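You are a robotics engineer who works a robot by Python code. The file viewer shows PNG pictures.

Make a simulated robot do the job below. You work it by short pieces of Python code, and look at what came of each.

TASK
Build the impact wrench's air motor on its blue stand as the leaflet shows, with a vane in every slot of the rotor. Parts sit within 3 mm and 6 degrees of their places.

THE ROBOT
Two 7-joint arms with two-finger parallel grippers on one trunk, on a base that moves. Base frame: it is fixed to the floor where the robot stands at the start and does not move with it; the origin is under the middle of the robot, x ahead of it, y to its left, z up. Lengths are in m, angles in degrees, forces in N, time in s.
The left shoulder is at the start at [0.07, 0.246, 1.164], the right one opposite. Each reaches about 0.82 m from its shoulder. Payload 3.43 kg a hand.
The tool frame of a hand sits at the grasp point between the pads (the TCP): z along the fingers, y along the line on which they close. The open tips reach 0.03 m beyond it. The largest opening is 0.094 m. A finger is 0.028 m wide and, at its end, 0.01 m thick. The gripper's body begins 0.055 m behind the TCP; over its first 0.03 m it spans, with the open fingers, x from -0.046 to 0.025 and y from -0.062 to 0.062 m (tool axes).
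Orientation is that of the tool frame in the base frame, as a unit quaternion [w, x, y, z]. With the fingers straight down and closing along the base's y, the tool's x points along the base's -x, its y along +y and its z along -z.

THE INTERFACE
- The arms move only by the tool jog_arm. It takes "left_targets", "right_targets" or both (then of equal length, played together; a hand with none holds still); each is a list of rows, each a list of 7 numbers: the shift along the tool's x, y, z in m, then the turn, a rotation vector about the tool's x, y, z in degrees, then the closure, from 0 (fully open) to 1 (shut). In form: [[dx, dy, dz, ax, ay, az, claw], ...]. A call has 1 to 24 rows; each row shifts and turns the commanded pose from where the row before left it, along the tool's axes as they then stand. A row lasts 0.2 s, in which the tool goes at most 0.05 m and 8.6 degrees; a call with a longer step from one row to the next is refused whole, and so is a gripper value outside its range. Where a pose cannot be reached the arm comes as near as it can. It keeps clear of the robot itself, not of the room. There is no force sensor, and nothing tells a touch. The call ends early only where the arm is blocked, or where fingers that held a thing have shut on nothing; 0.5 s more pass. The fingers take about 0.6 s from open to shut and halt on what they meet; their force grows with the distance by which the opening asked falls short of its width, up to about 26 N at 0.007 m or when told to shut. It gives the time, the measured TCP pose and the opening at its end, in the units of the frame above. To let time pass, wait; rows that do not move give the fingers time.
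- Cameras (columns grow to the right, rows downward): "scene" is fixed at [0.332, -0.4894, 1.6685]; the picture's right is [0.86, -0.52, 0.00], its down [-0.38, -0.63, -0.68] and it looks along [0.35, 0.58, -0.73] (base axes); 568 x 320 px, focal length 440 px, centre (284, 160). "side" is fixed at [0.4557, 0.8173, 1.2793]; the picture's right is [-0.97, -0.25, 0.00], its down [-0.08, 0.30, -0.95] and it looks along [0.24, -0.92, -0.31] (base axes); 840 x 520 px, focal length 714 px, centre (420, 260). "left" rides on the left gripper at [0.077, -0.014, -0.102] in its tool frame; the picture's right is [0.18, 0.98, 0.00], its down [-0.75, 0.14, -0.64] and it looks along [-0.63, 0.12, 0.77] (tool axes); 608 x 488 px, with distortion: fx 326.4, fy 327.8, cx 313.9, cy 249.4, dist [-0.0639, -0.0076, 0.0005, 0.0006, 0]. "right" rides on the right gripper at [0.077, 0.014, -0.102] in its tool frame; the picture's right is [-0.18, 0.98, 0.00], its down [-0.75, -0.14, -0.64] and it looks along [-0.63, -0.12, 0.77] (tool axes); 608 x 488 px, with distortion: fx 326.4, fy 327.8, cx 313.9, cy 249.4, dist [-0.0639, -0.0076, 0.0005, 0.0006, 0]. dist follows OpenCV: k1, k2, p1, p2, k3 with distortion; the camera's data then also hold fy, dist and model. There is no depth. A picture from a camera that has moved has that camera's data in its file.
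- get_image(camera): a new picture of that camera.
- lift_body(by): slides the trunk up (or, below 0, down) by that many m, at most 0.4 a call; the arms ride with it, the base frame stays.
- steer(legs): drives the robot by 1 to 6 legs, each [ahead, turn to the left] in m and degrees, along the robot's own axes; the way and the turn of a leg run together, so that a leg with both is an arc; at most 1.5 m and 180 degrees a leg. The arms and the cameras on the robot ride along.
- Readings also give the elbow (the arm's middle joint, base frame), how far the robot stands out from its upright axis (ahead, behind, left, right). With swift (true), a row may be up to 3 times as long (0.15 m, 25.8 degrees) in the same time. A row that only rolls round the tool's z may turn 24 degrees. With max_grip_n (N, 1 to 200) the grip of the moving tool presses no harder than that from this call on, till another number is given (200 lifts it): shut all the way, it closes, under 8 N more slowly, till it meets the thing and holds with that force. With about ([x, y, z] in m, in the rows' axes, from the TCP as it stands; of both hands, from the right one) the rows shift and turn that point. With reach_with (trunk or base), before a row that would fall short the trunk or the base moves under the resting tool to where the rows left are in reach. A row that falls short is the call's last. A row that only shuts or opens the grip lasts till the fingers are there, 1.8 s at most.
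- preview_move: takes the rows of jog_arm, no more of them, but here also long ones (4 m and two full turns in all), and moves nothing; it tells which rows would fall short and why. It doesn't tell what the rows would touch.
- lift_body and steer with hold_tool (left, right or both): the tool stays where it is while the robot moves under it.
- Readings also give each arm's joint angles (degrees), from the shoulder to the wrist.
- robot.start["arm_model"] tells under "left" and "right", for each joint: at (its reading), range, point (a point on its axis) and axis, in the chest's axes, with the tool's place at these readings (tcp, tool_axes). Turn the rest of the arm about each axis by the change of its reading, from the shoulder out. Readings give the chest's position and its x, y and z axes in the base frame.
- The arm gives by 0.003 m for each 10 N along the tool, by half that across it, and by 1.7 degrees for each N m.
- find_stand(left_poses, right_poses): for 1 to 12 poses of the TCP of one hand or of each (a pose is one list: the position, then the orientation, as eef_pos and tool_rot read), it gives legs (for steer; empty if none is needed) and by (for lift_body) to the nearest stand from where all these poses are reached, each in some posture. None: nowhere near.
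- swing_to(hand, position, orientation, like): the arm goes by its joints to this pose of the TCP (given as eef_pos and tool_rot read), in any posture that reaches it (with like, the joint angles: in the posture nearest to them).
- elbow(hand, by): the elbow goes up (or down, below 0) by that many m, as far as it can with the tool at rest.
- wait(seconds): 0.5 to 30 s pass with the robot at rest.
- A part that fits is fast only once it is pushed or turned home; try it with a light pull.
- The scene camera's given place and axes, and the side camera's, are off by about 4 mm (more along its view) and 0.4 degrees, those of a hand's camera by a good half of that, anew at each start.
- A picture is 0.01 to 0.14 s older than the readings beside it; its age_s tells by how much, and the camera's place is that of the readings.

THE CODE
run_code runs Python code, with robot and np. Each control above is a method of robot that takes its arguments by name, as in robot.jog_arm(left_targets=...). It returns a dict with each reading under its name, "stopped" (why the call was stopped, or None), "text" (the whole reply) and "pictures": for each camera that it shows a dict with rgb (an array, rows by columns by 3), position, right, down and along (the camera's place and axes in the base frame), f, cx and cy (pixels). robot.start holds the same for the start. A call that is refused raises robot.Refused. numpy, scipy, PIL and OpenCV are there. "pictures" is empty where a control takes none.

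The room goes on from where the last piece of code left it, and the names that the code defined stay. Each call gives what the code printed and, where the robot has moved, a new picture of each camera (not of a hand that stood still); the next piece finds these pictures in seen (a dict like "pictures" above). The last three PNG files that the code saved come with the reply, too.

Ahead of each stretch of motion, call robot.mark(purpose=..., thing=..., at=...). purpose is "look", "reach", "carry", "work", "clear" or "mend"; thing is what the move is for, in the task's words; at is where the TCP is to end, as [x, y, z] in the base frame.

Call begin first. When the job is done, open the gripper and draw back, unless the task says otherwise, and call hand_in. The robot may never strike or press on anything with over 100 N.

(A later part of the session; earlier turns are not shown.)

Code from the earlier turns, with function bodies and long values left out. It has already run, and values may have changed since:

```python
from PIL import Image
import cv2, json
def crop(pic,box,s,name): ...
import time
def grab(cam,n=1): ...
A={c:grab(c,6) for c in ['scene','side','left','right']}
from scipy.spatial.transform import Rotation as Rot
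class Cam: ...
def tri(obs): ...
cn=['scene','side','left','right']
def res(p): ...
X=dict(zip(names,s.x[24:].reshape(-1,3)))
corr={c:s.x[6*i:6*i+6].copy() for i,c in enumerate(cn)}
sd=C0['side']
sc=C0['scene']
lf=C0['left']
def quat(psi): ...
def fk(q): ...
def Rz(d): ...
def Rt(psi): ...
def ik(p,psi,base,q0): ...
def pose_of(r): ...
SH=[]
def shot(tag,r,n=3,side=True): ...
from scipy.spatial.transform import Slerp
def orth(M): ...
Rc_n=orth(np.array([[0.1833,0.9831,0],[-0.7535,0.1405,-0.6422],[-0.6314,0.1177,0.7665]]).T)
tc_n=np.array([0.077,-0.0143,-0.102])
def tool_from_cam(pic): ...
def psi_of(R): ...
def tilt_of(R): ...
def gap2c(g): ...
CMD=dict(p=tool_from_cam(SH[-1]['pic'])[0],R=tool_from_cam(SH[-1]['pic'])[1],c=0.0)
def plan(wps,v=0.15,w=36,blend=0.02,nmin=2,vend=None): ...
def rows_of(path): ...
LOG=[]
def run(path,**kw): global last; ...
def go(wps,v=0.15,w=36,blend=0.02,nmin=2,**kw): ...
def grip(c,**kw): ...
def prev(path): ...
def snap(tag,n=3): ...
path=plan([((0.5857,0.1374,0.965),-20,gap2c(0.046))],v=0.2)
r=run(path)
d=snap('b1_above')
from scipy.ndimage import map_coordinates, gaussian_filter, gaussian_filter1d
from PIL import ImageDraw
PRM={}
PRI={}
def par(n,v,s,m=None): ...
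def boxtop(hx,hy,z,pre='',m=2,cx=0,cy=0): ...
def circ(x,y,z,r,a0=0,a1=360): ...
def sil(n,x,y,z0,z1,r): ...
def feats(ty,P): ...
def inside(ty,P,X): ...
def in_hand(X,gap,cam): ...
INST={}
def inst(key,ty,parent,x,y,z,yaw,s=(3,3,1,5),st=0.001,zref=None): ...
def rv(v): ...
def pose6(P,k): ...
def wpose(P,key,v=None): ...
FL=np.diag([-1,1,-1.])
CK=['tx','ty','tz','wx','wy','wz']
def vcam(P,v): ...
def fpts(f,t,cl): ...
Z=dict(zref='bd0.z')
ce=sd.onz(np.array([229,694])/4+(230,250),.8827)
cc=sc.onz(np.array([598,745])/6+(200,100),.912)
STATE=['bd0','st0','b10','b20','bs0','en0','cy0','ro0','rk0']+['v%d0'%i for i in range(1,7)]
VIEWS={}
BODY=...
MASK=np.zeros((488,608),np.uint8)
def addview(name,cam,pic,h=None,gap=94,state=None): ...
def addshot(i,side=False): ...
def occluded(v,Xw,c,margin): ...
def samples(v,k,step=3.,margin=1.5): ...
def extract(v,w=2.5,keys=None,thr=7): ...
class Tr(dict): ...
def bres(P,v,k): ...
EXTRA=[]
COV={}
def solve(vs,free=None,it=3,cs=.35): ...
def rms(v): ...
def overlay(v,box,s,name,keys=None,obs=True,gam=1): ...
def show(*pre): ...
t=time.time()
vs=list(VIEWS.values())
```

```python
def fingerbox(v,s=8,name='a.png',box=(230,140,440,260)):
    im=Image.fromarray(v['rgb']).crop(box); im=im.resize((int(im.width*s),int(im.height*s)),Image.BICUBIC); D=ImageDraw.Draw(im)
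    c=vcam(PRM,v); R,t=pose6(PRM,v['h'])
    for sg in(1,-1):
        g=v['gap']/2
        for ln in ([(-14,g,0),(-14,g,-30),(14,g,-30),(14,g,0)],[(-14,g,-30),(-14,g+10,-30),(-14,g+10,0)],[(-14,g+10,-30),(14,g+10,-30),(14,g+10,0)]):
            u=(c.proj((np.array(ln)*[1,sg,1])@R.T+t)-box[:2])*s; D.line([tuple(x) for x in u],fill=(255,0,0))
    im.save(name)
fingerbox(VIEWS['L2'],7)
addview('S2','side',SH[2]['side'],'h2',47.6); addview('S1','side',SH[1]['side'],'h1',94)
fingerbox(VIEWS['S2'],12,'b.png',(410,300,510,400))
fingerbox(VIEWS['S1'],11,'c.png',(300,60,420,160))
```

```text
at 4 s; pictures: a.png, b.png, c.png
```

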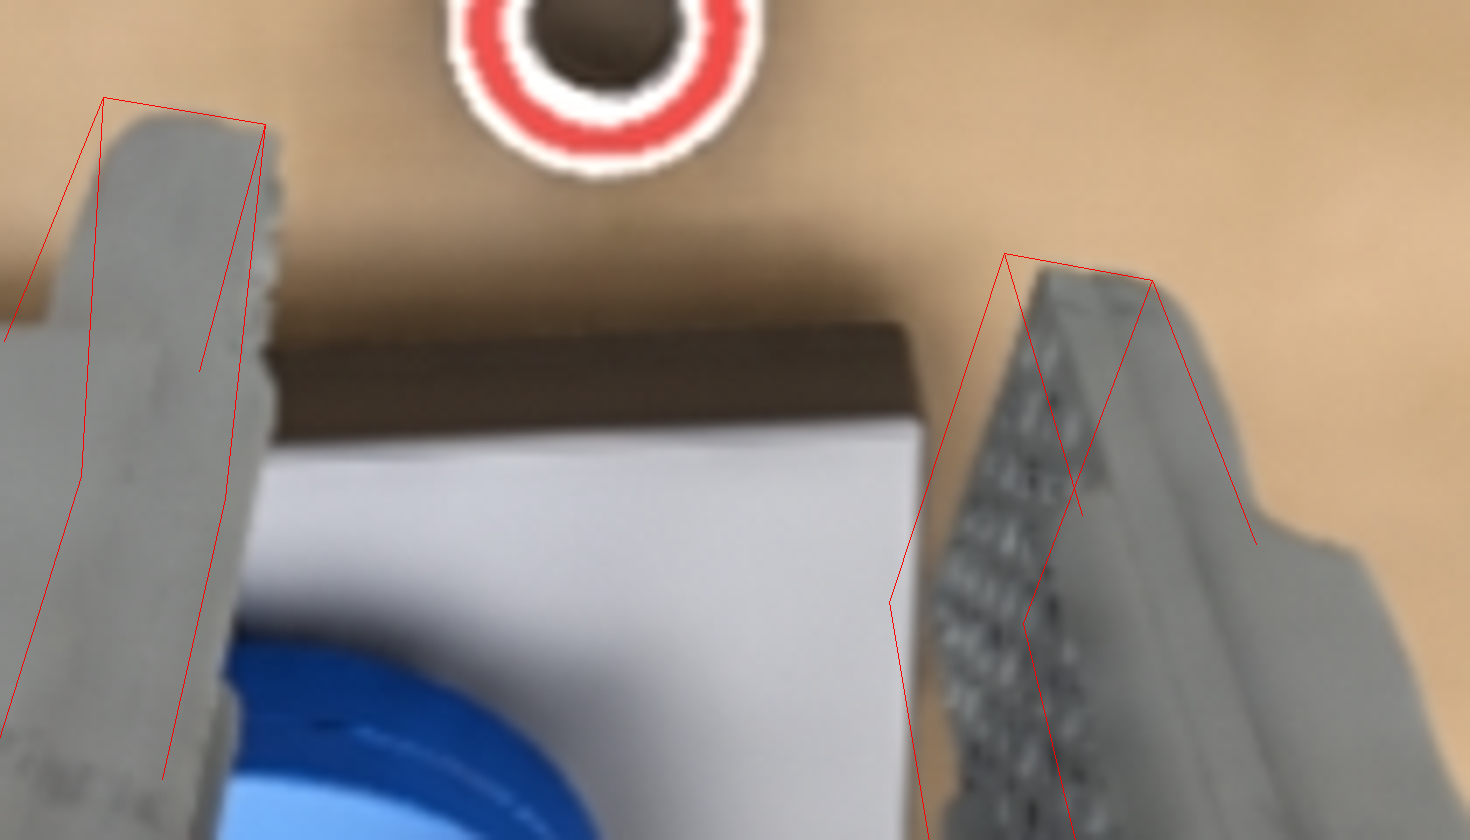

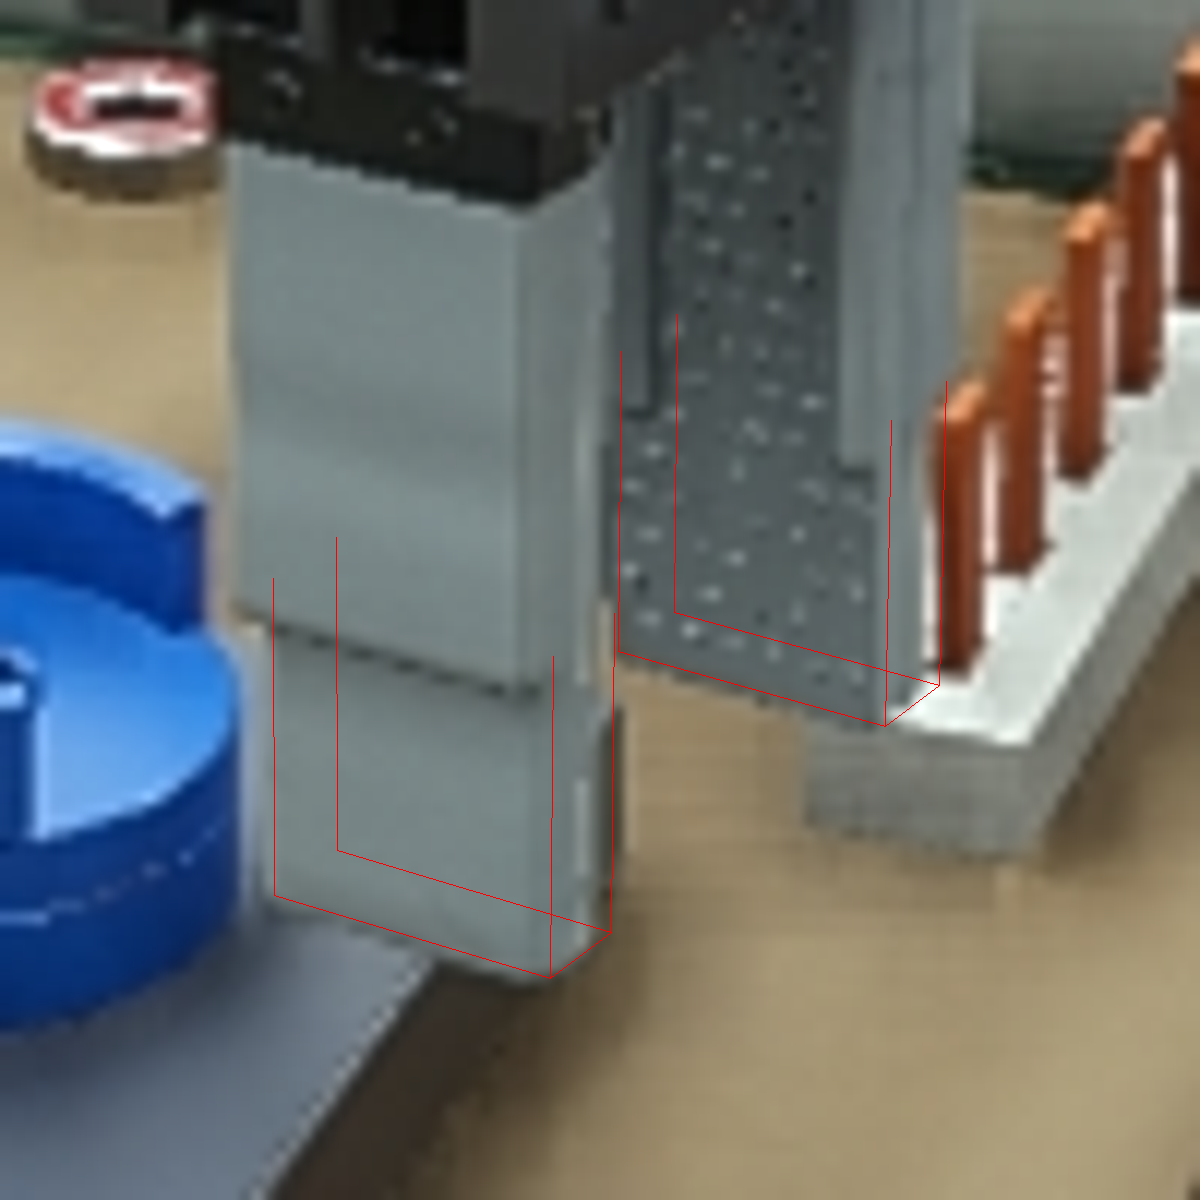

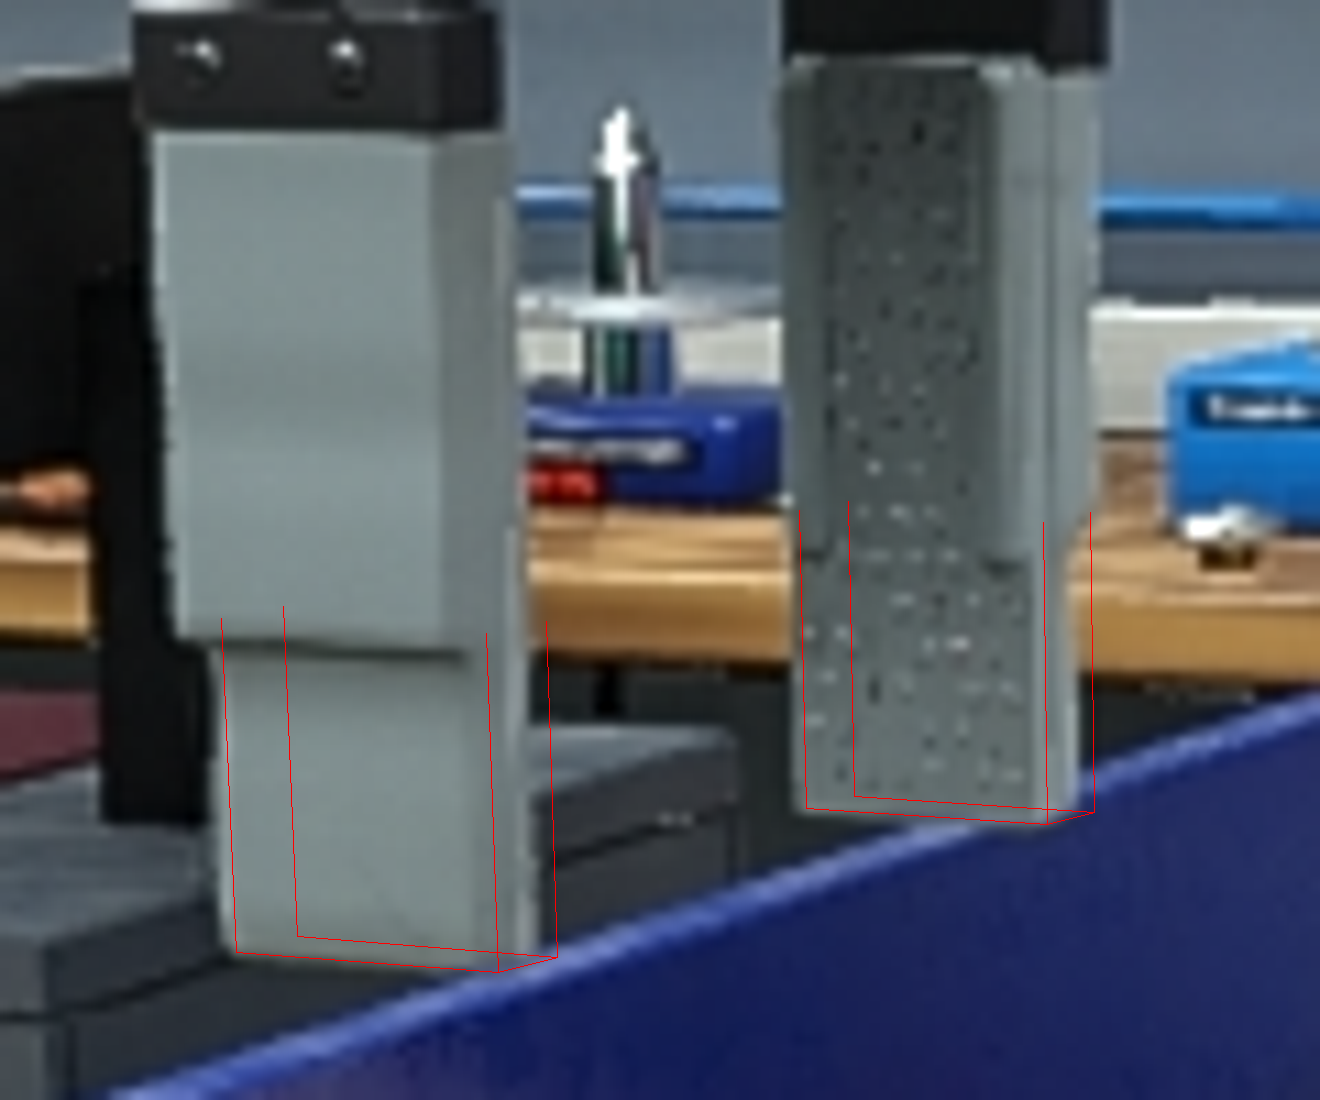

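```python
def fmask(v):
    m=MASK.copy(); c=vcam(PRM,v); R,t=pose6(PRM,v['h']); g=v['gap']/2
    for sg in(1,-1):
        for (y0,y1,z0,z1) in[(-.3,11,-30,0),(-.8,18,-3,25),(-.8,19,25,55)]:
            Pn=np.array([(x,sg*(g+y),z) for x in(-14.2,14.2) for y in(y0,y1) for z in(z0,z1)])
            u=c.proj(Pn@R.T+t)-.5; cv2.fillConvexPoly(m,cv2.convexHull(np.round(u).astype(np.int32)),1)
    return cv2.dilate(m,np.ones((5,5),np.uint8))
_samples=samples
def samples(v,k,step=3.,margin=1.5):
    S=_samples(v,k,step,margin)
    if S is None or v['cam']!='left': return S
    m=fmask(v); ok=m[S[2][:,1].astype(int),S[2][:,0].astype(int)]==0
    return tuple(a[ok] for a in S) if ok.any() else None
_in_hand=in_hand
def in_hand(X,gap,cam): return np.zeros(X.shape[:-1],bool) if cam=='left' else _in_hand(X,gap,cam)
par('fg.d',.5,.7)
FP=[('L2',-1,np.array([272,127])/7+(230,140)),('L2',1,np.array([1043,267])/7+(230,140))]
def fres(P):
    r=[]
    for vn,sg,uv in FP:
        v=VIEWS[vn]; c=vcam(P,v); R,t=pose6(P,v['h']); r+=list((c.proj(R@np.array([-13.9,sg*(v['gap']/2+P['fg.d']),-29.9])+t)-uv)/.6)
    return np.array(r)
EXTRA.append(fres)
for n,v_ in {'lb.y0':59,'br.r1':8.6,'br.r2':11.8,'cy.R':28.6,'cy.Rs':29,'cy.e':3.3,'cy0.x':626.8,'cy0.y':-63.8,'cy.rh':2.7,'st.rp':15.5,'st.ri':30.5,'pin.d':24.5,'br.r':6.4,'bs.r':6.3,'en.r':6.3,'br.R':13.5,'en.rp':15,'ro.rs':5.5}.items(): par(n,v_,max(1,PRI[n][1]))
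vs=[VIEWS[k] for k in['L0','L1','L2','S0','C0']]
solve([VIEWS['L1']],free=lambda n:n.startswith('left.t'))
for w,cs in[(3,.8),(2,.4),(1.5,.3),(1.3,.3)]:
    for v in vs: extract(v,w if v['cam']=='left' else max(1.2,w/2))
    if w==3:
        for v in vs:
            for k in('b10','b20'): v['obs'].pop(k,None)
    solve(vs,cs=cs)
for v in vs: print(v['name'],rms(v))
show('left','side','st','br','bs','cy','en','ro','rk','va','pin',*STATE[:9],'h0','h1','h2','fg')
overlay(VIEWS['L2'],(0,40,600,330),2.5,'a.png'); overlay(VIEWS['L1'],(90,0,460,200),4,'b.png'); fingerbox(VIEWS['L1'],5,'c.png',(170,130,490,270))
```

```text
L0 {'bd0': (193, 0.07), 'st0': (97, 0.09), 'b10': (69, 0.13), 'b20': (63, 0.32), 'bs0': (52, 0.08), 'en0': (77, 0.13), 'cy0': (83, 0.17), 'ro0': (36, 0.23), 'rk0': (50, 0.07), 'v10': (6, 0.1), 'v20': (6, 0.06), 'v30': (6, 0.09), 'v40': (6, 0.15), 'v50': (6, 0.18)}
L1 {'bd0': (101, 0.07), 'st0': (161, 0.11), 'b20': (65, 0.19), 'bs0': (72, 0.16), 'en0': (82, 0.12), 'cy0': (35, 0.16), 'ro0': (25, 0.21)}
L2 {'bd0': (148, 0.09), 'st0': (76, 0.13), 'b10': (110, 0.2), 'b20': (30, 0.52), 'cy0': (61, 0.07), 'rk0': (43, 0.09), 'v10': (6, 0.05), 'v20': (6, 0.05)}
S0 {'bd0': (149, 0.07), 'st0': (137, 0.09), 'b10': (68, 0.32), 'b20': (62, 0.34), 'bs0': (62, 0.12), 'en0': (83, 0.18), 'cy0': (87, 0.13), 'ro0': (69, 0.24), 'rk0': (29, 0.06), 'v10': (6, 0.05), 'v20': (6, 0.14), 'v30': (6, 0.09), 'v40': (6, 0.06), 'v50': (6, 0.15), 'v60': (5, 0.08)}
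C0 {'bd0': (163, 0.1), 'st0': (97, 0.09), 'b10': (64, 0.41), 'b20': (64, 0.18), 'bs0': (52, 0.2), 'en0': (64, 0.11), 'cy0': (62, 0.11), 'ro0': (64, 0.17), 'rk0': (42, 0.31), 'v10': (6, 0.08), 'v20': (6, 0.6), 'v30': (6, 0.6), 'v40': (5, 0.61), 'v50': (6, 0.85), 'v60': (6, 0.63)}
left {'tx': ((-0.48), 0.59), 'ty': ((-2.04), 0.3), 'tz': ((-0.26), 1.17), 'wx': ((-0.06), 0.07), 'wy': ((-0.07), 0.08), 'wz': ((-0.11), 0.08), 'bias': ((0.36), 0.03)}
side {'tx': ((0.8), 1.4), 'ty': ((3.01), 1.26), 'tz': ((5.24), 1.31), 'wx': ((-0.02), 0.04), 'wy': ((-0.24), 0.09), 'wz': ((0.23), 0.06), 'bias': ((0.26), 0.03)}
st {'hx': ((53.86), 0.12), 'hy': ((63.63), 0.13), 'h': ((20.63), 0.16), 'R': ((33.85), 0.08), 'zs': ((42.28), 0.18), 'rp': ((15.5), 0.11), 'dp': (8.0, 0.0), 'ri': ((30.67), 0.1), 'zw': ((56.21), 0.18), 'pin': ((25.07), 0.21), 'px': ((-0.01), 0.05), 'rpin': ((2.33), 0.1), 'zp': ((102.02), 2.0)}
br {'R': ((13.46), 0.06), 'h': ((7.11), 0.19), 'r': ((6.41), 0.07), 'r1': ((8.38), 0.06), 'r2': ((11.93), 0.06)}
bs {'R': ((28.07), 0.12), 'h': ((8.16), 0.21), 'r': ((6.17), 0.11), 'rh': ((2.51), 0.11)}
cy {'R': ((28.03), 0.11), 'h': ((44.07), 0.19), 'r': ((21.93), 0.08), 'e': ((3.02), 0.1), 'rh': ((2.46), 0.09), 'Rs': ((28.86), 0.1)}
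en {'R': ((28.28), 0.11), 'h': ((14.13), 0.21), 'rp': ((14.77), 0.12), 'dp': ((5.74), 0.18), 'r': ((6.24), 0.1), 'rh': ((2.41), 0.1)}
ro {'R': ((18.19), 0.1), 'h': ((42.2), 1.67), 'rs': ((6.39), 0.13), 'ls': ((32.84), 0.18), 'w': ((4.38), 0.15), 'r0': ((7.0), 1.0), 'rt': ((5.36), 0.16)}
rk {'hx': ((11.74), 0.08), 'hy': ((81.68), 0.23), 'h': ((13.56), 0.3), 'pitch': (26.2, 0.0)}
va {'t': ((2.46), 0.08), 'w': ((9.99), 1.0)}
pin {'d': ((23.99), 0.1)}
bd0 {'x': ((696.41), 2.55), 'y': ((46.05), 0.56), 'z': ((870.89), 1.36), 'a': ((-6.01), 0.11)}
st0 {'x': ((667.34), 0.71), 'y': ((89.07), 0.4), 'a': ((-5.99), 0.11)}
b10 {'x': ((585.45), 0.66), 'y': ((135.24), 0.37), 'z': ((0.14), 0.19)}
b20 {'x': ((703.71), 0.88), 'y': ((-147.43), 0.69)}
bs0 {'x': ((793.9), 0.84), 'y': ((112.75), 0.51), 'a': ((51.78), 0.41)}
en0 {'x': ((756.17), 0.81), 'y': ((211.72), 0.49), 'a': ((-80.02), 0.4)}
cy0 {'x': ((627.02), 0.75), 'y': ((-64.73), 0.54), 'a': ((-225.3), 0.33)}
ro0 {'x': ((773.55), 0.85), 'y': ((-47.42), 0.59), 'z': ((19.44), 1.67), 'a': ((24.87), 0.34)}
rk0 {'x': ((570.91), 0.74), 'y': ((-66.56), 0.58), 'a': ((-5.93), 0.14)}
h0 {'x': ((542.6), 0.37), 'y': ((221.72), 0.36), 'z': ((1194.71), 0.36), 'a': ((0.05), 0.05), 'rx': ((-0.08), 0.05), 'ry': ((-0.05), 0.06)}
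h1 {'x': ((705.25), 0.38), 'y': ((92.65), 0.36), 'z': ((1194.6), 0.34), 'a': ((-11.88), 0.05), 'rx': ((0.0), 0.05), 'ry': ((-0.08), 0.06)}
h2 {'x': ((587.4), 0.34), 'y': ((136.3), 0.33), 'z': ((964.94), 0.4), 'a': ((-19.75), 0.05), 'rx': ((-0.29), 0.05), 'ry': ((0.13), 0.06)}
fg {'d': ((0.93), 0.27)}
at 4 s; pictures: a.png, b.png, c.png
```

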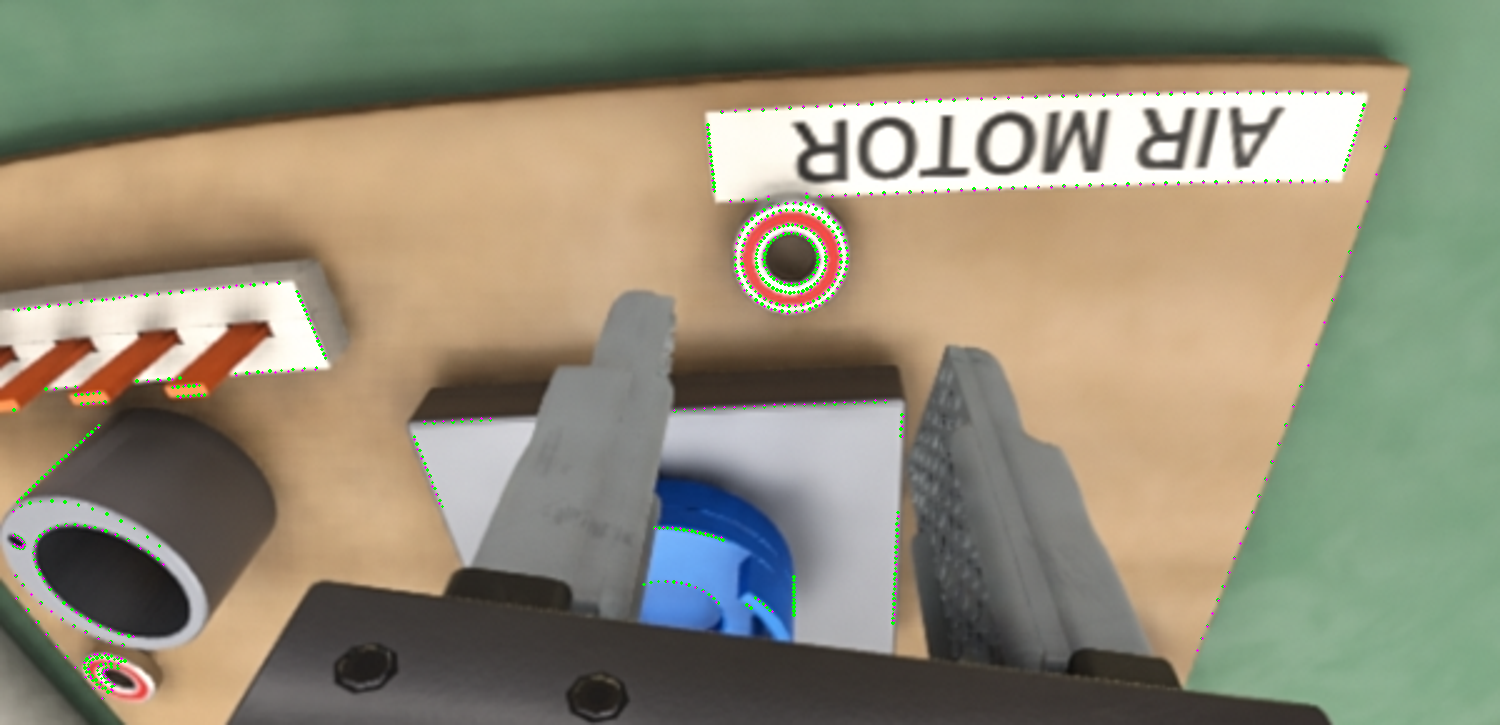

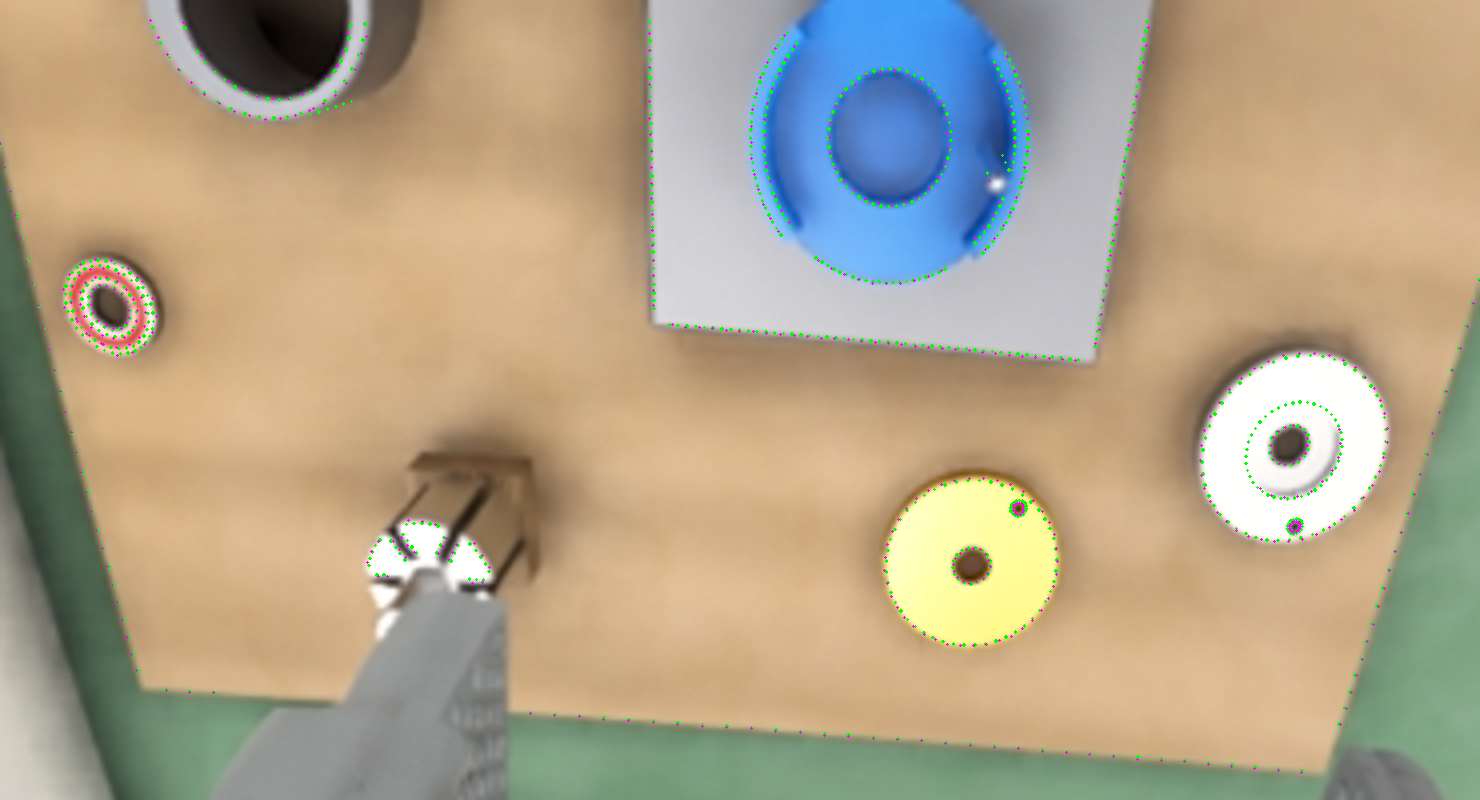

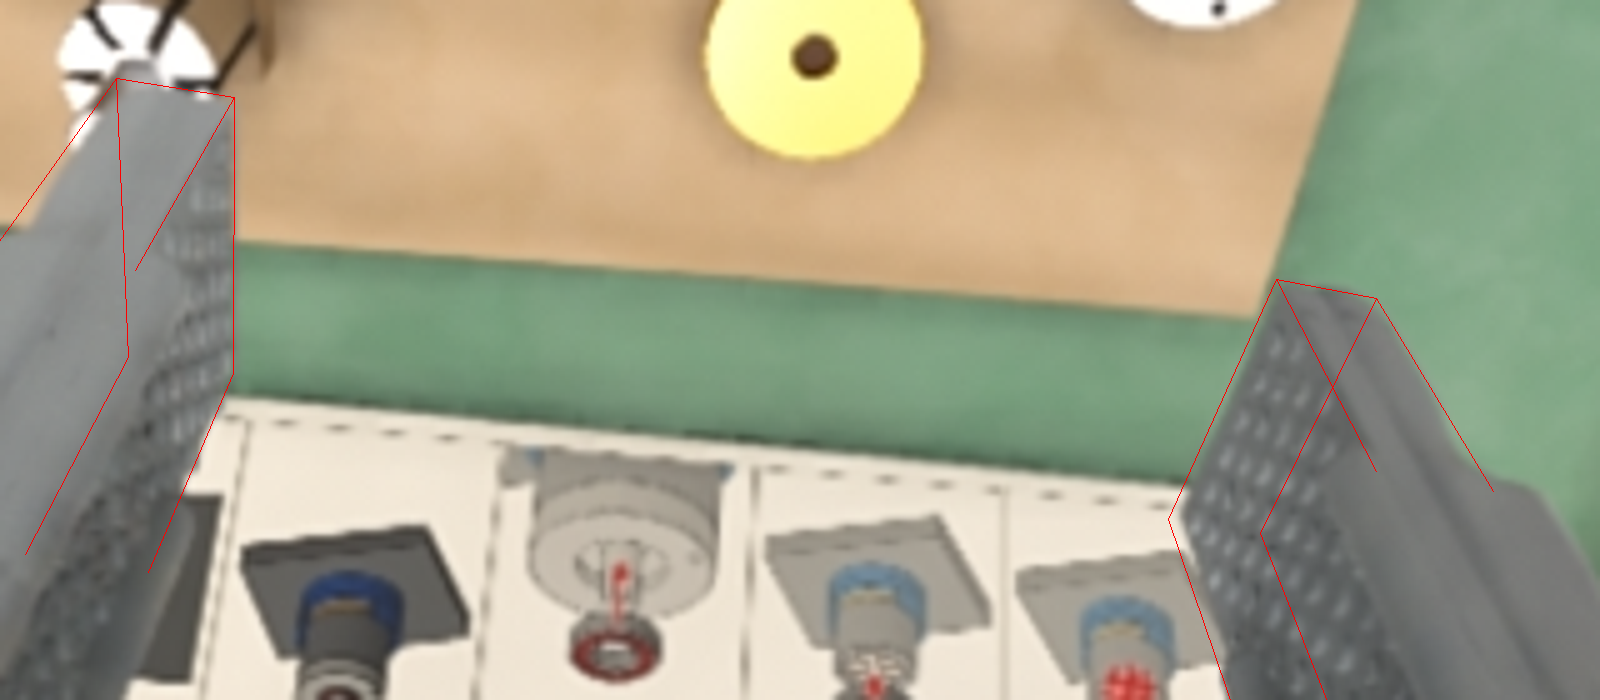

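```python
def hp(i=-1):
    h='h%d'%(i%len(SH)); return np.array([PRM[h+'.'+n] for n in ['x','y','z','a','rx','ry']])
def look(tag,extra=(),box=(0,0,608,330),s=2.5,ws=((5,2),(3,.8),(2,.4),(1.4,.3)),pic=True):
    d=snap(tag); i=len(SH)-1; v=addshot(i,side=True); h='h%d.'%i
    for w,cs in ws:
        extract(v,w); solve([v],free=lambda n:n.startswith(h) or any(n.startswith(e+'.') for e in extra),cs=cs)
    a=hp(); print('  actual',np.round(a,2),'act-cmd',np.round(a[:3]-CMD['p']*1000,2),round((a[3]-psi_of(CMD['R'])+180)%360-180,2),'sd',np.round([COV[h+n] for n in 'xyz'],2)); print('  ',rms(v))
    if extra: show(*extra)
    if pic: overlay(v,box,s,'a.png',obs=False)
    return v
def W(k): 
    R,t=wpose(PRM,k,VIEWS['L%d'%(len(SH)-1)]); return t
def offs(): return hp()[:3]-SH[-1]['cmd'][0]*1000
def aim(x,y,z): return (np.array([x,y,z])-offs())/1000
b=W('b10')
r=go([(aim(b[0],b[1],PRM['bd0.z']+33.2),-20,gap2c(0.038))],v=0.08)
v=look('b1_at')
fingerbox(VIEWS['S3'],12,'b.png',(410,340,510,440))
```

```text
t 6.0 cmd [0.5838 0.1363 0.9042] -20.0 | read-cmd mm [ 2.5 -2.1 -0.2] psi -20.15 tilt [-0.09  0.13] gap 0.0386 q [144.5, 18.6, 9.4, 122.5, -35.0, -35.5, 37.6]
3 b1_at cam-tool - cmd mm [ 2.83 -2.24  2.32] psi -20.13 tilt [-0.13  0.21]
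  actual [586.67 134.86 904.99 -20.11   0.17   0.09] act-cmd [ 2.92 -1.49  0.84] -0.11 sd [0.05 0.05 0.08]
   {'bd0': (114, 0.13), 'st0': (15, 0.14), 'b10': (149, 0.41), 'cy0': (18, 0.1), 'rk0': (24, 0.13), 'v10': (3, 0.09)}
at 6 s; pictures: scene, left, side, a.png, b.png
```

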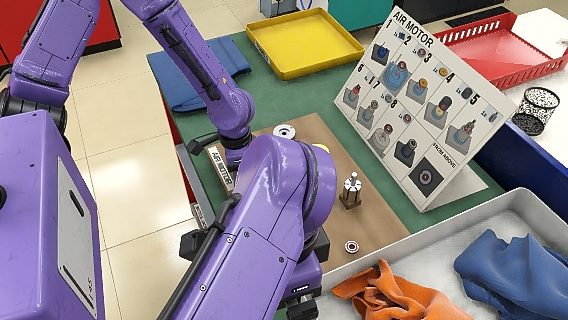

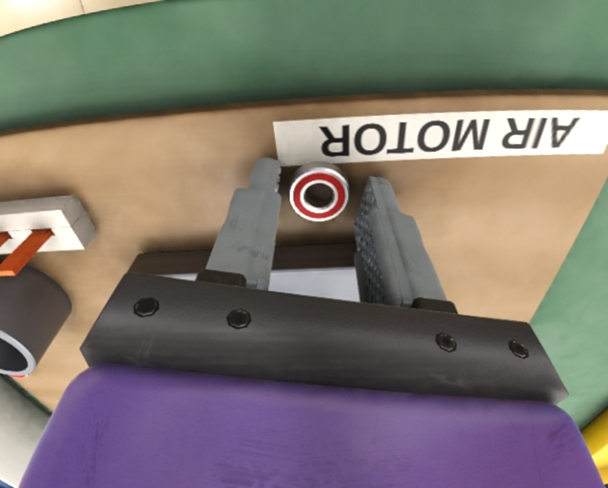

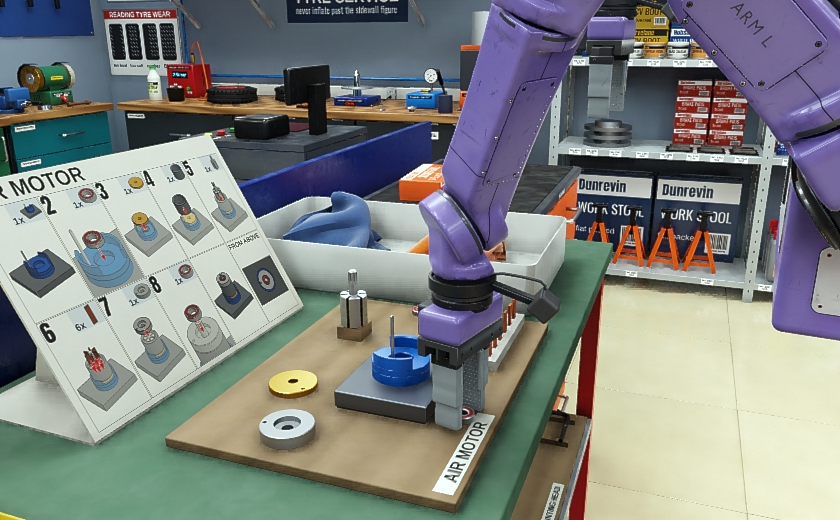

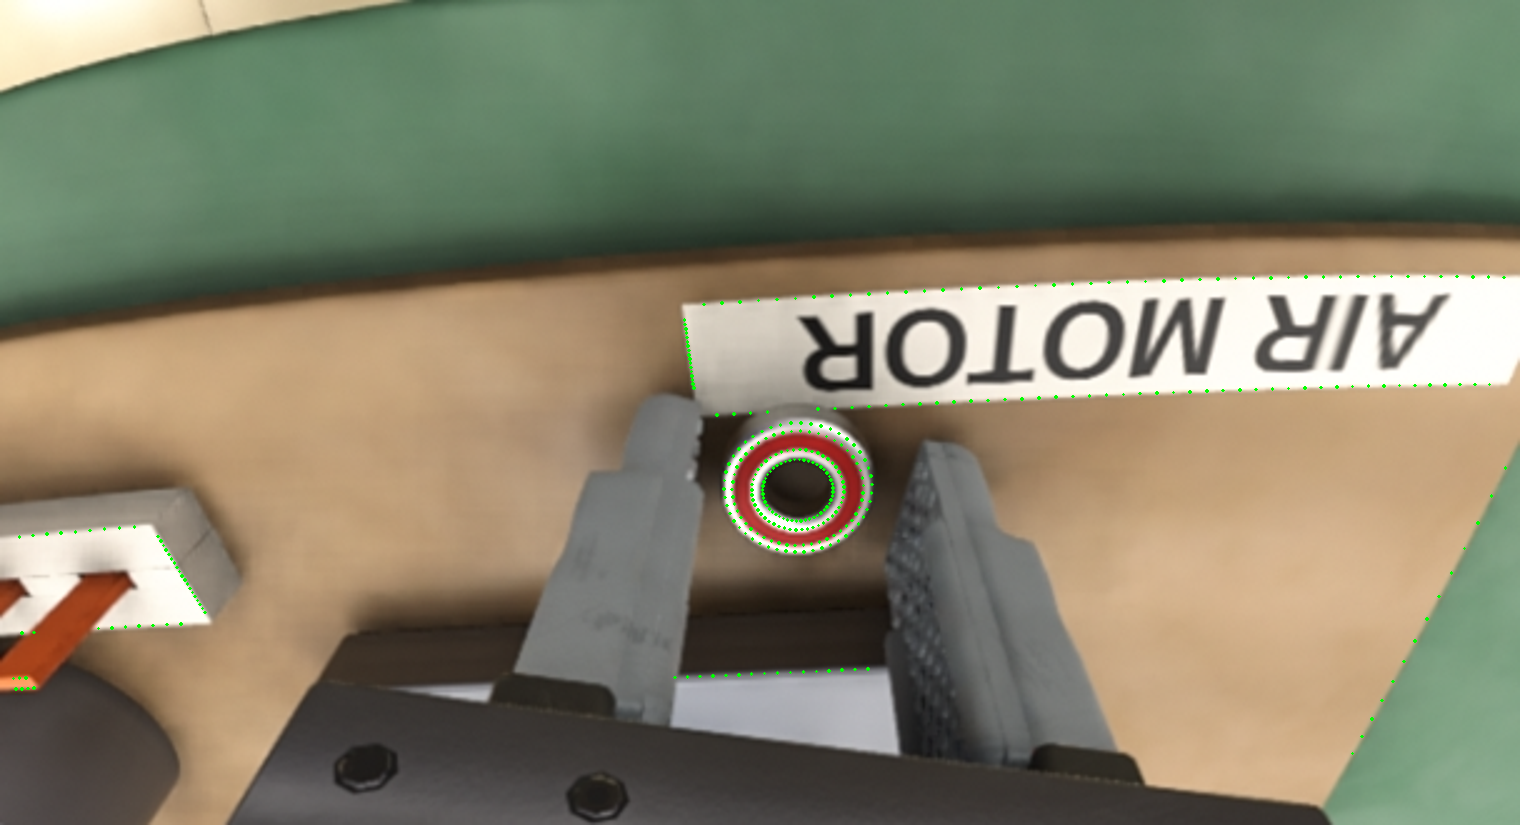

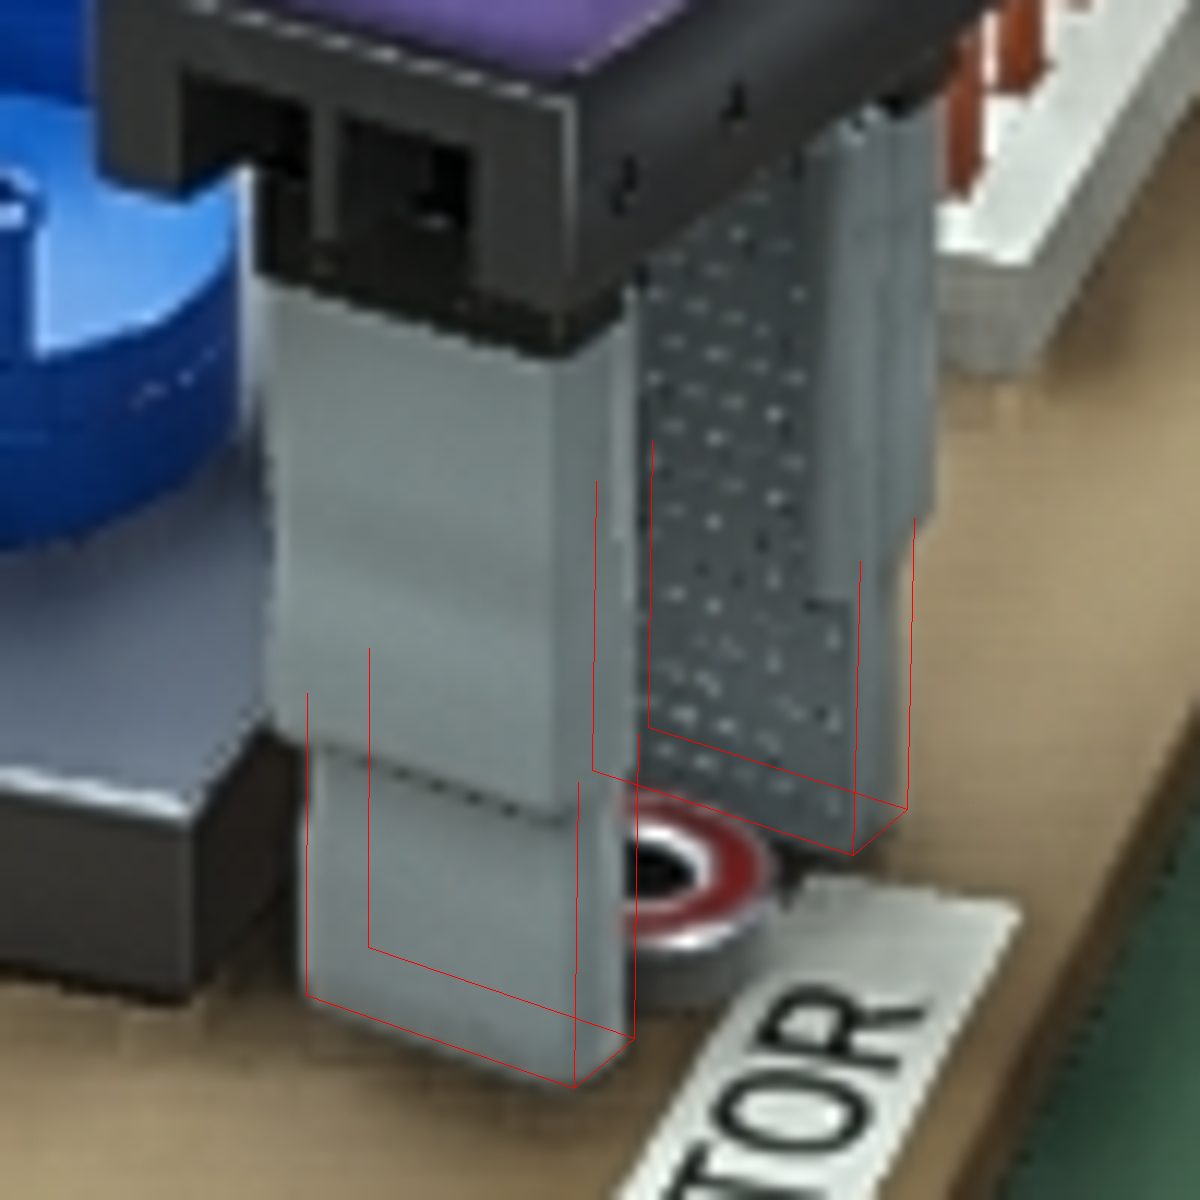

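```python
_feats=feats
par('lb.z',.3,.5)
def feats(ty,P):
    if ty=='bd':
        f=boxtop(P['bd.hx'],P['bd.hy'],0,m=4); del f['n']
        f.update(boxtop((P['lb.x1']-P['lb.x0'])/2,(P['lb.y1']-P['lb.y0'])/2,P['lb.z'],'lb',2,(P['lb.x1']+P['lb.x0'])/2,(P['lb.y1']+P['lb.y0'])/2)); return f
    if ty=='br':
        h=P['br.h']; return dict(r=circ(0,0,h-.3,P['br.r']),r1=circ(0,0,h,P['br.r1']),r2=circ(0,0,h,P['br.r2']))
    if ty=='va':
        w,t,h=P['va.w']/2,P['va.t']/2,P['va.h']
        return dict(r=('l',(-w+1,-t,h),(w-1,-t,h)),l=('l',(-w+1,t,h),(w-1,t,h)),A=('b',w,t,1,h-2,1),B=('b',w,t,1,h-2,-1))
    return _feats(ty,P)
_fpts=fpts
def fpts(f,t,cl):
    if f[0]=='b':
        Cn=np.array([(f[1],f[2]),(f[1],-f[2]),(-f[1],f[2]),(-f[1],-f[2])]); d=Cn-cl[:2]; a=(d[:,0]*cl[1]-d[:,1]*cl[0])/np.linalg.norm(d,axis=1); c=Cn[np.argmax(a*f[5])]
        return np.stack([c[0]+0*t,c[1]+0*t,f[3]+t*(f[4]-f[3])],-1)
    return _fpts(f,t,cl)
def refit(names=None,ws=((1.5,.3),),it=3):
    vs=[VIEWS[k] for k in (names or [k for k in VIEWS if k[0]=='L']+['S0','C0'])]
    for w,cs in ws:
        for v in vs: extract(v,w if v['cam']=='left' else 1.2)
        solve(vs,cs=cs,it=it)
refit(ws=((1.8,.4),(1.3,.3)))
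print(rms(VIEWS['L3']))
show('left','lb','st','br','bs','va','bd0','st0','b10','h2','h3','fg')
overlay(VIEWS['L3'],(260,140,400,240),10,'a.png')
```

```text
{'bd0': (113, 0.09), 'st0': (15, 0.1), 'b10': (101, 0.17), 'cy0': (18, 0.04), 'rk0': (23, 0.05), 'v10': (23, 0.11)}
left {'tx': ((-0.41), 0.57), 'ty': ((-1.94), 0.29), 'tz': ((-0.71), 1.16), 'wx': ((0.01), 0.06), 'wy': ((-0.12), 0.08), 'wz': ((-0.1), 0.08), 'bias': ((0.27), 0.03)}
lb {'x0': ((-152.23), 2.51), 'x1': ((-132.26), 2.51), 'y0': ((59.84), 0.22), 'y1': ((209.6), 0.37), 'z': ((0.51), 0.24)}
st {'hx': ((53.92), 0.1), 'hy': ((63.73), 0.11), 'h': ((20.67), 0.18), 'R': ((33.88), 0.07), 'zs': ((42.29), 0.2), 'rp': ((15.42), 0.11), 'dp': (8.0, 0.0), 'ri': ((30.57), 0.09), 'zw': ((56.21), 0.2), 'pin': ((24.5), 0.29), 'px': ((0.0), 0.05), 'rpin': ((2.28), 0.1), 'zp': ((101.99), 2.0)}
br {'R': ((13.46), 0.06), 'h': ((7.85), 0.19), 'r': ((6.21), 0.06), 'r1': ((8.5), 0.04), 'r2': ((11.85), 0.04)}
bs {'R': ((28.19), 0.12), 'h': ((8.18), 0.22), 'r': ((6.04), 0.11), 'rh': ((2.39), 0.1)}
va {'t': ((2.6), 0.07), 'w': ((10.47), 0.25)}
bd0 {'x': ((695.98), 2.54), 'y': ((45.59), 0.52), 'z': ((871.2), 1.28), 'a': ((-6.06), 0.1)}
st0 {'x': ((666.88), 0.67), 'y': ((88.71), 0.36), 'a': ((-6.06), 0.11)}
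b10 {'x': ((584.87), 0.63), 'y': ((134.99), 0.32), 'z': ((0.2), 0.19)}
h2 {'x': ((587.23), 0.28), 'y': ((136.06), 0.27), 'z': ((965.03), 0.3), 'a': ((-19.77), 0.04), 'rx': ((-0.28), 0.05), 'ry': ((0.15), 0.06)}
h3 {'x': ((586.47), 0.29), 'y': ((134.59), 0.28), 'z': ((905.06), 0.34), 'a': ((-20.13), 0.04), 'rx': ((0.18), 0.05), 'ry': ((0.12), 0.06)}
fg {'d': ((1.0), 0.27)}
at 6 s; pictures: a.png
```

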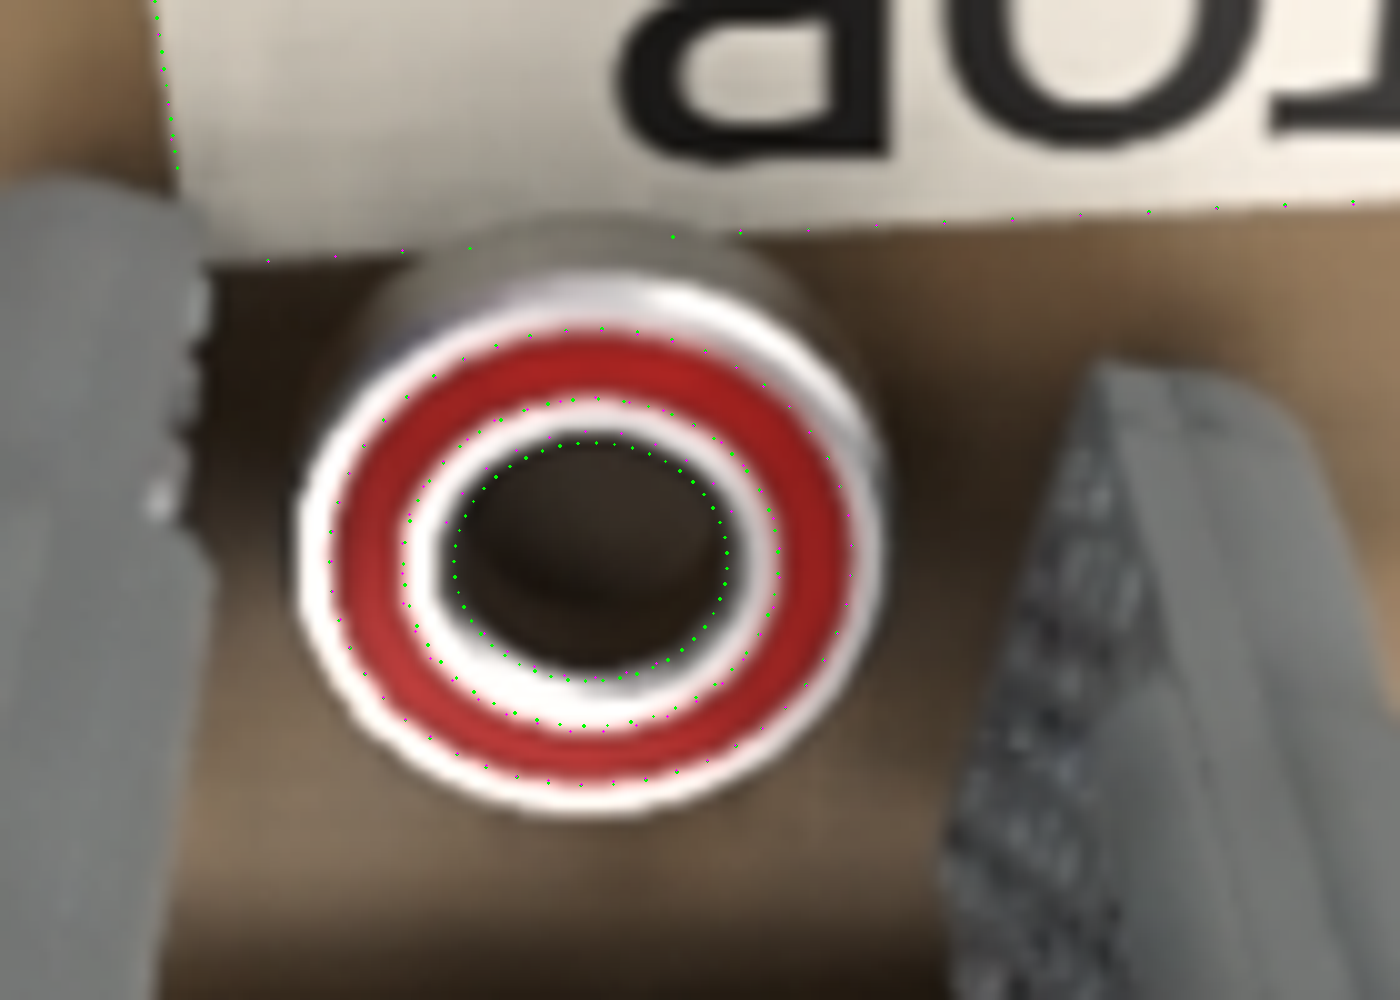

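```python
from scipy.spatial import cKDTree
from scipy.ndimage import binary_erosion
par('br.R',14,.01)
CL={}
def cloud(ty):
    if ty not in CL:
        ext={'st':(60,70,0,110),'rk':(15,85,0,16),'ro':(20,20,-16,80)}.get(ty,(31,31,0,48))
        g=np.stack(np.meshgrid(np.arange(-ext[0],ext[0]+.1,1.),np.arange(-ext[1],ext[1]+.1,1.),np.arange(ext[2]+.1,ext[3],1.),indexing='ij'),-1)
        m=inside(ty,PRM,g); CL[ty]=g[m&~binary_erosion(m)]
    return CL[ty]
def boxcloud(x0,x1,y0,y1,z0,z1,st=2.):
    g=np.stack(np.meshgrid(*[np.linspace(a,b,int(abs(b-a)/st)+2) for a,b in((x0,x1),(y0,y1),(z0,z1))],indexing='ij'),-1); m=np.ones(g.shape[:3],bool); m[1:-1,1:-1,1:-1]=0; return g[m]
FC=np.vstack([boxcloud(-14,14,0,10,-30,-3),boxcloud(-14,14,0,18,-3,55)]); BC=boxcloud(-25,46,-62,62,55,60,5)
def clear(path,held=None,gap=None,ignore=()):
    pts=[];own=[]
    for k in STATE:
        if INST[k]['parent']=='H' or INST[k]['ty']=='bd' or k in ignore: continue
        R,t=wpose(PRM,k); c=cloud(INST[k]['ty']); pts.append(c@R.T+t); own+=[k]*len(c)
    T=cKDTree(np.vstack(pts)); o=offs(); out=[]; p0,R0,c0=CMD['p'],CMD['R'],CMD['c']
    for p,R,c in path:
        best=(99,'','')
        for u in(.25,.5,.75,1):
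            g=gap if gap is not None else 94*(1-(c0+(c-c0)*u)); pp=(p0+(p-p0)*u)*1000+o; RR=orth(R0+(R-R0)*u)@FL
            F=FC+[0,g/2,0]; sets={'f':np.vstack([F,F*[1,-1,1],BC])}
            if held: Rh,th=pose6(PRM,held); sets['h']=cloud(INST[held]['ty'])[::3]@Rh.T+th
            for n,Q in sets.items():
                d,j=T.query(Q@RR.T+pp,distance_upper_bound=25); i=d.argmin()
                if d[i]<best[0]: best=(round(float(d[i]),1),n,own[j[i]])
        out.append('%g%s-%s'%best if best[0]<99 else '-'); p0,R0,c0=p,R,c
    print('clearance',len(path),' '.join(out))
def take(old,new,sx=1.5,sa=.001,dp=(0,0,0)):
    i=len(SH)-1; Rh,th=pose6(PRM,'h%d'%i); th=th+(CMD['p']-SH[-1]['cmd'][0])*1000; R,t=wpose(PRM,old); tl=Rh.T@(t-th); Rl=Rh.T@R
    print('in hand',tl,np.degrees(np.arctan2(Rl[1,0],Rl[0,0])))
    inst(new,INST[old]['ty'],'H',tl[0],0,tl[2],np.degrees(np.arctan2(Rl[1,0],Rl[0,0])),s=(sx,.15,.3,sa),st=.3); STATE[STATE.index(old)]=new
b=W('b10'); p=aim(b[0],b[1],PRM['bd0.z']+33.2)
r=run([(p,Rt(-20),gap2c(.034)),(p,Rt(-20),1.0)],max_grip_n=18)
take('b10','b1H')
v=look('b1_grip',extra=['b1H'],box=(200,100,460,300),s=5)
S=W('st0'); PSI0=PRM['st0.a']-90
def B(dx,dy,z): q=S+Rz(PRM['st0.a'])@[dx,dy,0]; return aim(q[0],q[1],z)
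path=plan([(aim(b[0],b[1],925),-22,None),(B(-55,0,972),-92,None),(B(-25,0,975),PSI0,None),(B(0,0,973),PSI0,None),(B(0,0,958),PSI0,None)],v=0.1,w=38,blend=0.012)
clear(path,'b1H',gap=28); prev(path)
```

```text
t 6.8 cmd [0.5822 0.1368 0.9035] -20.0 | read-cmd mm [ 1.5 -2.2 -0.3] psi -20.15 tilt [-0.09  0.13] gap 0.0268 q [144.6, 18.3, 9.2, 123.1, -35.3, -34.8, 37.8]
in hand [  0.0996  -0.074  -32.9996] 20.125714428480215
4 b1_grip cam-tool - cmd mm [ 2.16 -1.79 -0.06] psi -20.13 tilt [0.  0.3]
  actual [583.51 134.81 903.92 -20.12   0.17   0.09] act-cmd [ 1.35 -1.94  0.43] -0.12 sd [0.05 0.08 0.08]
   {'bd0': (109, 0.11), 'st0': (10, 0.2), 'b1H': (82, 0.19), 'cy0': (15, 0.06), 'rk0': (22, 0.04), 'v10': (26, 0.09), 'v20': (2, 0.07)}
b1H {'x': ((0.93), 0.17), 'y': ((0.31), 0.07), 'z': ((-32.7), 0.26), 'rx': ((-0.14), 0.28), 'ry': ((-0.11), 0.27)}
clearance 16 14.9f-st0 13.3f-st0 11.3f-st0 11.7f-st0 14.7f-st0 18.9h-st0 15.2f-st0 13.4f-st0 14f-st0 14.7f-st0 14.6f-st0 13.4f-st0 8.4f-st0 9f-st0 8.2f-st0 6f-st0
16 every row is in reach
at 7 s; pictures: scene, left, side, a.png
```

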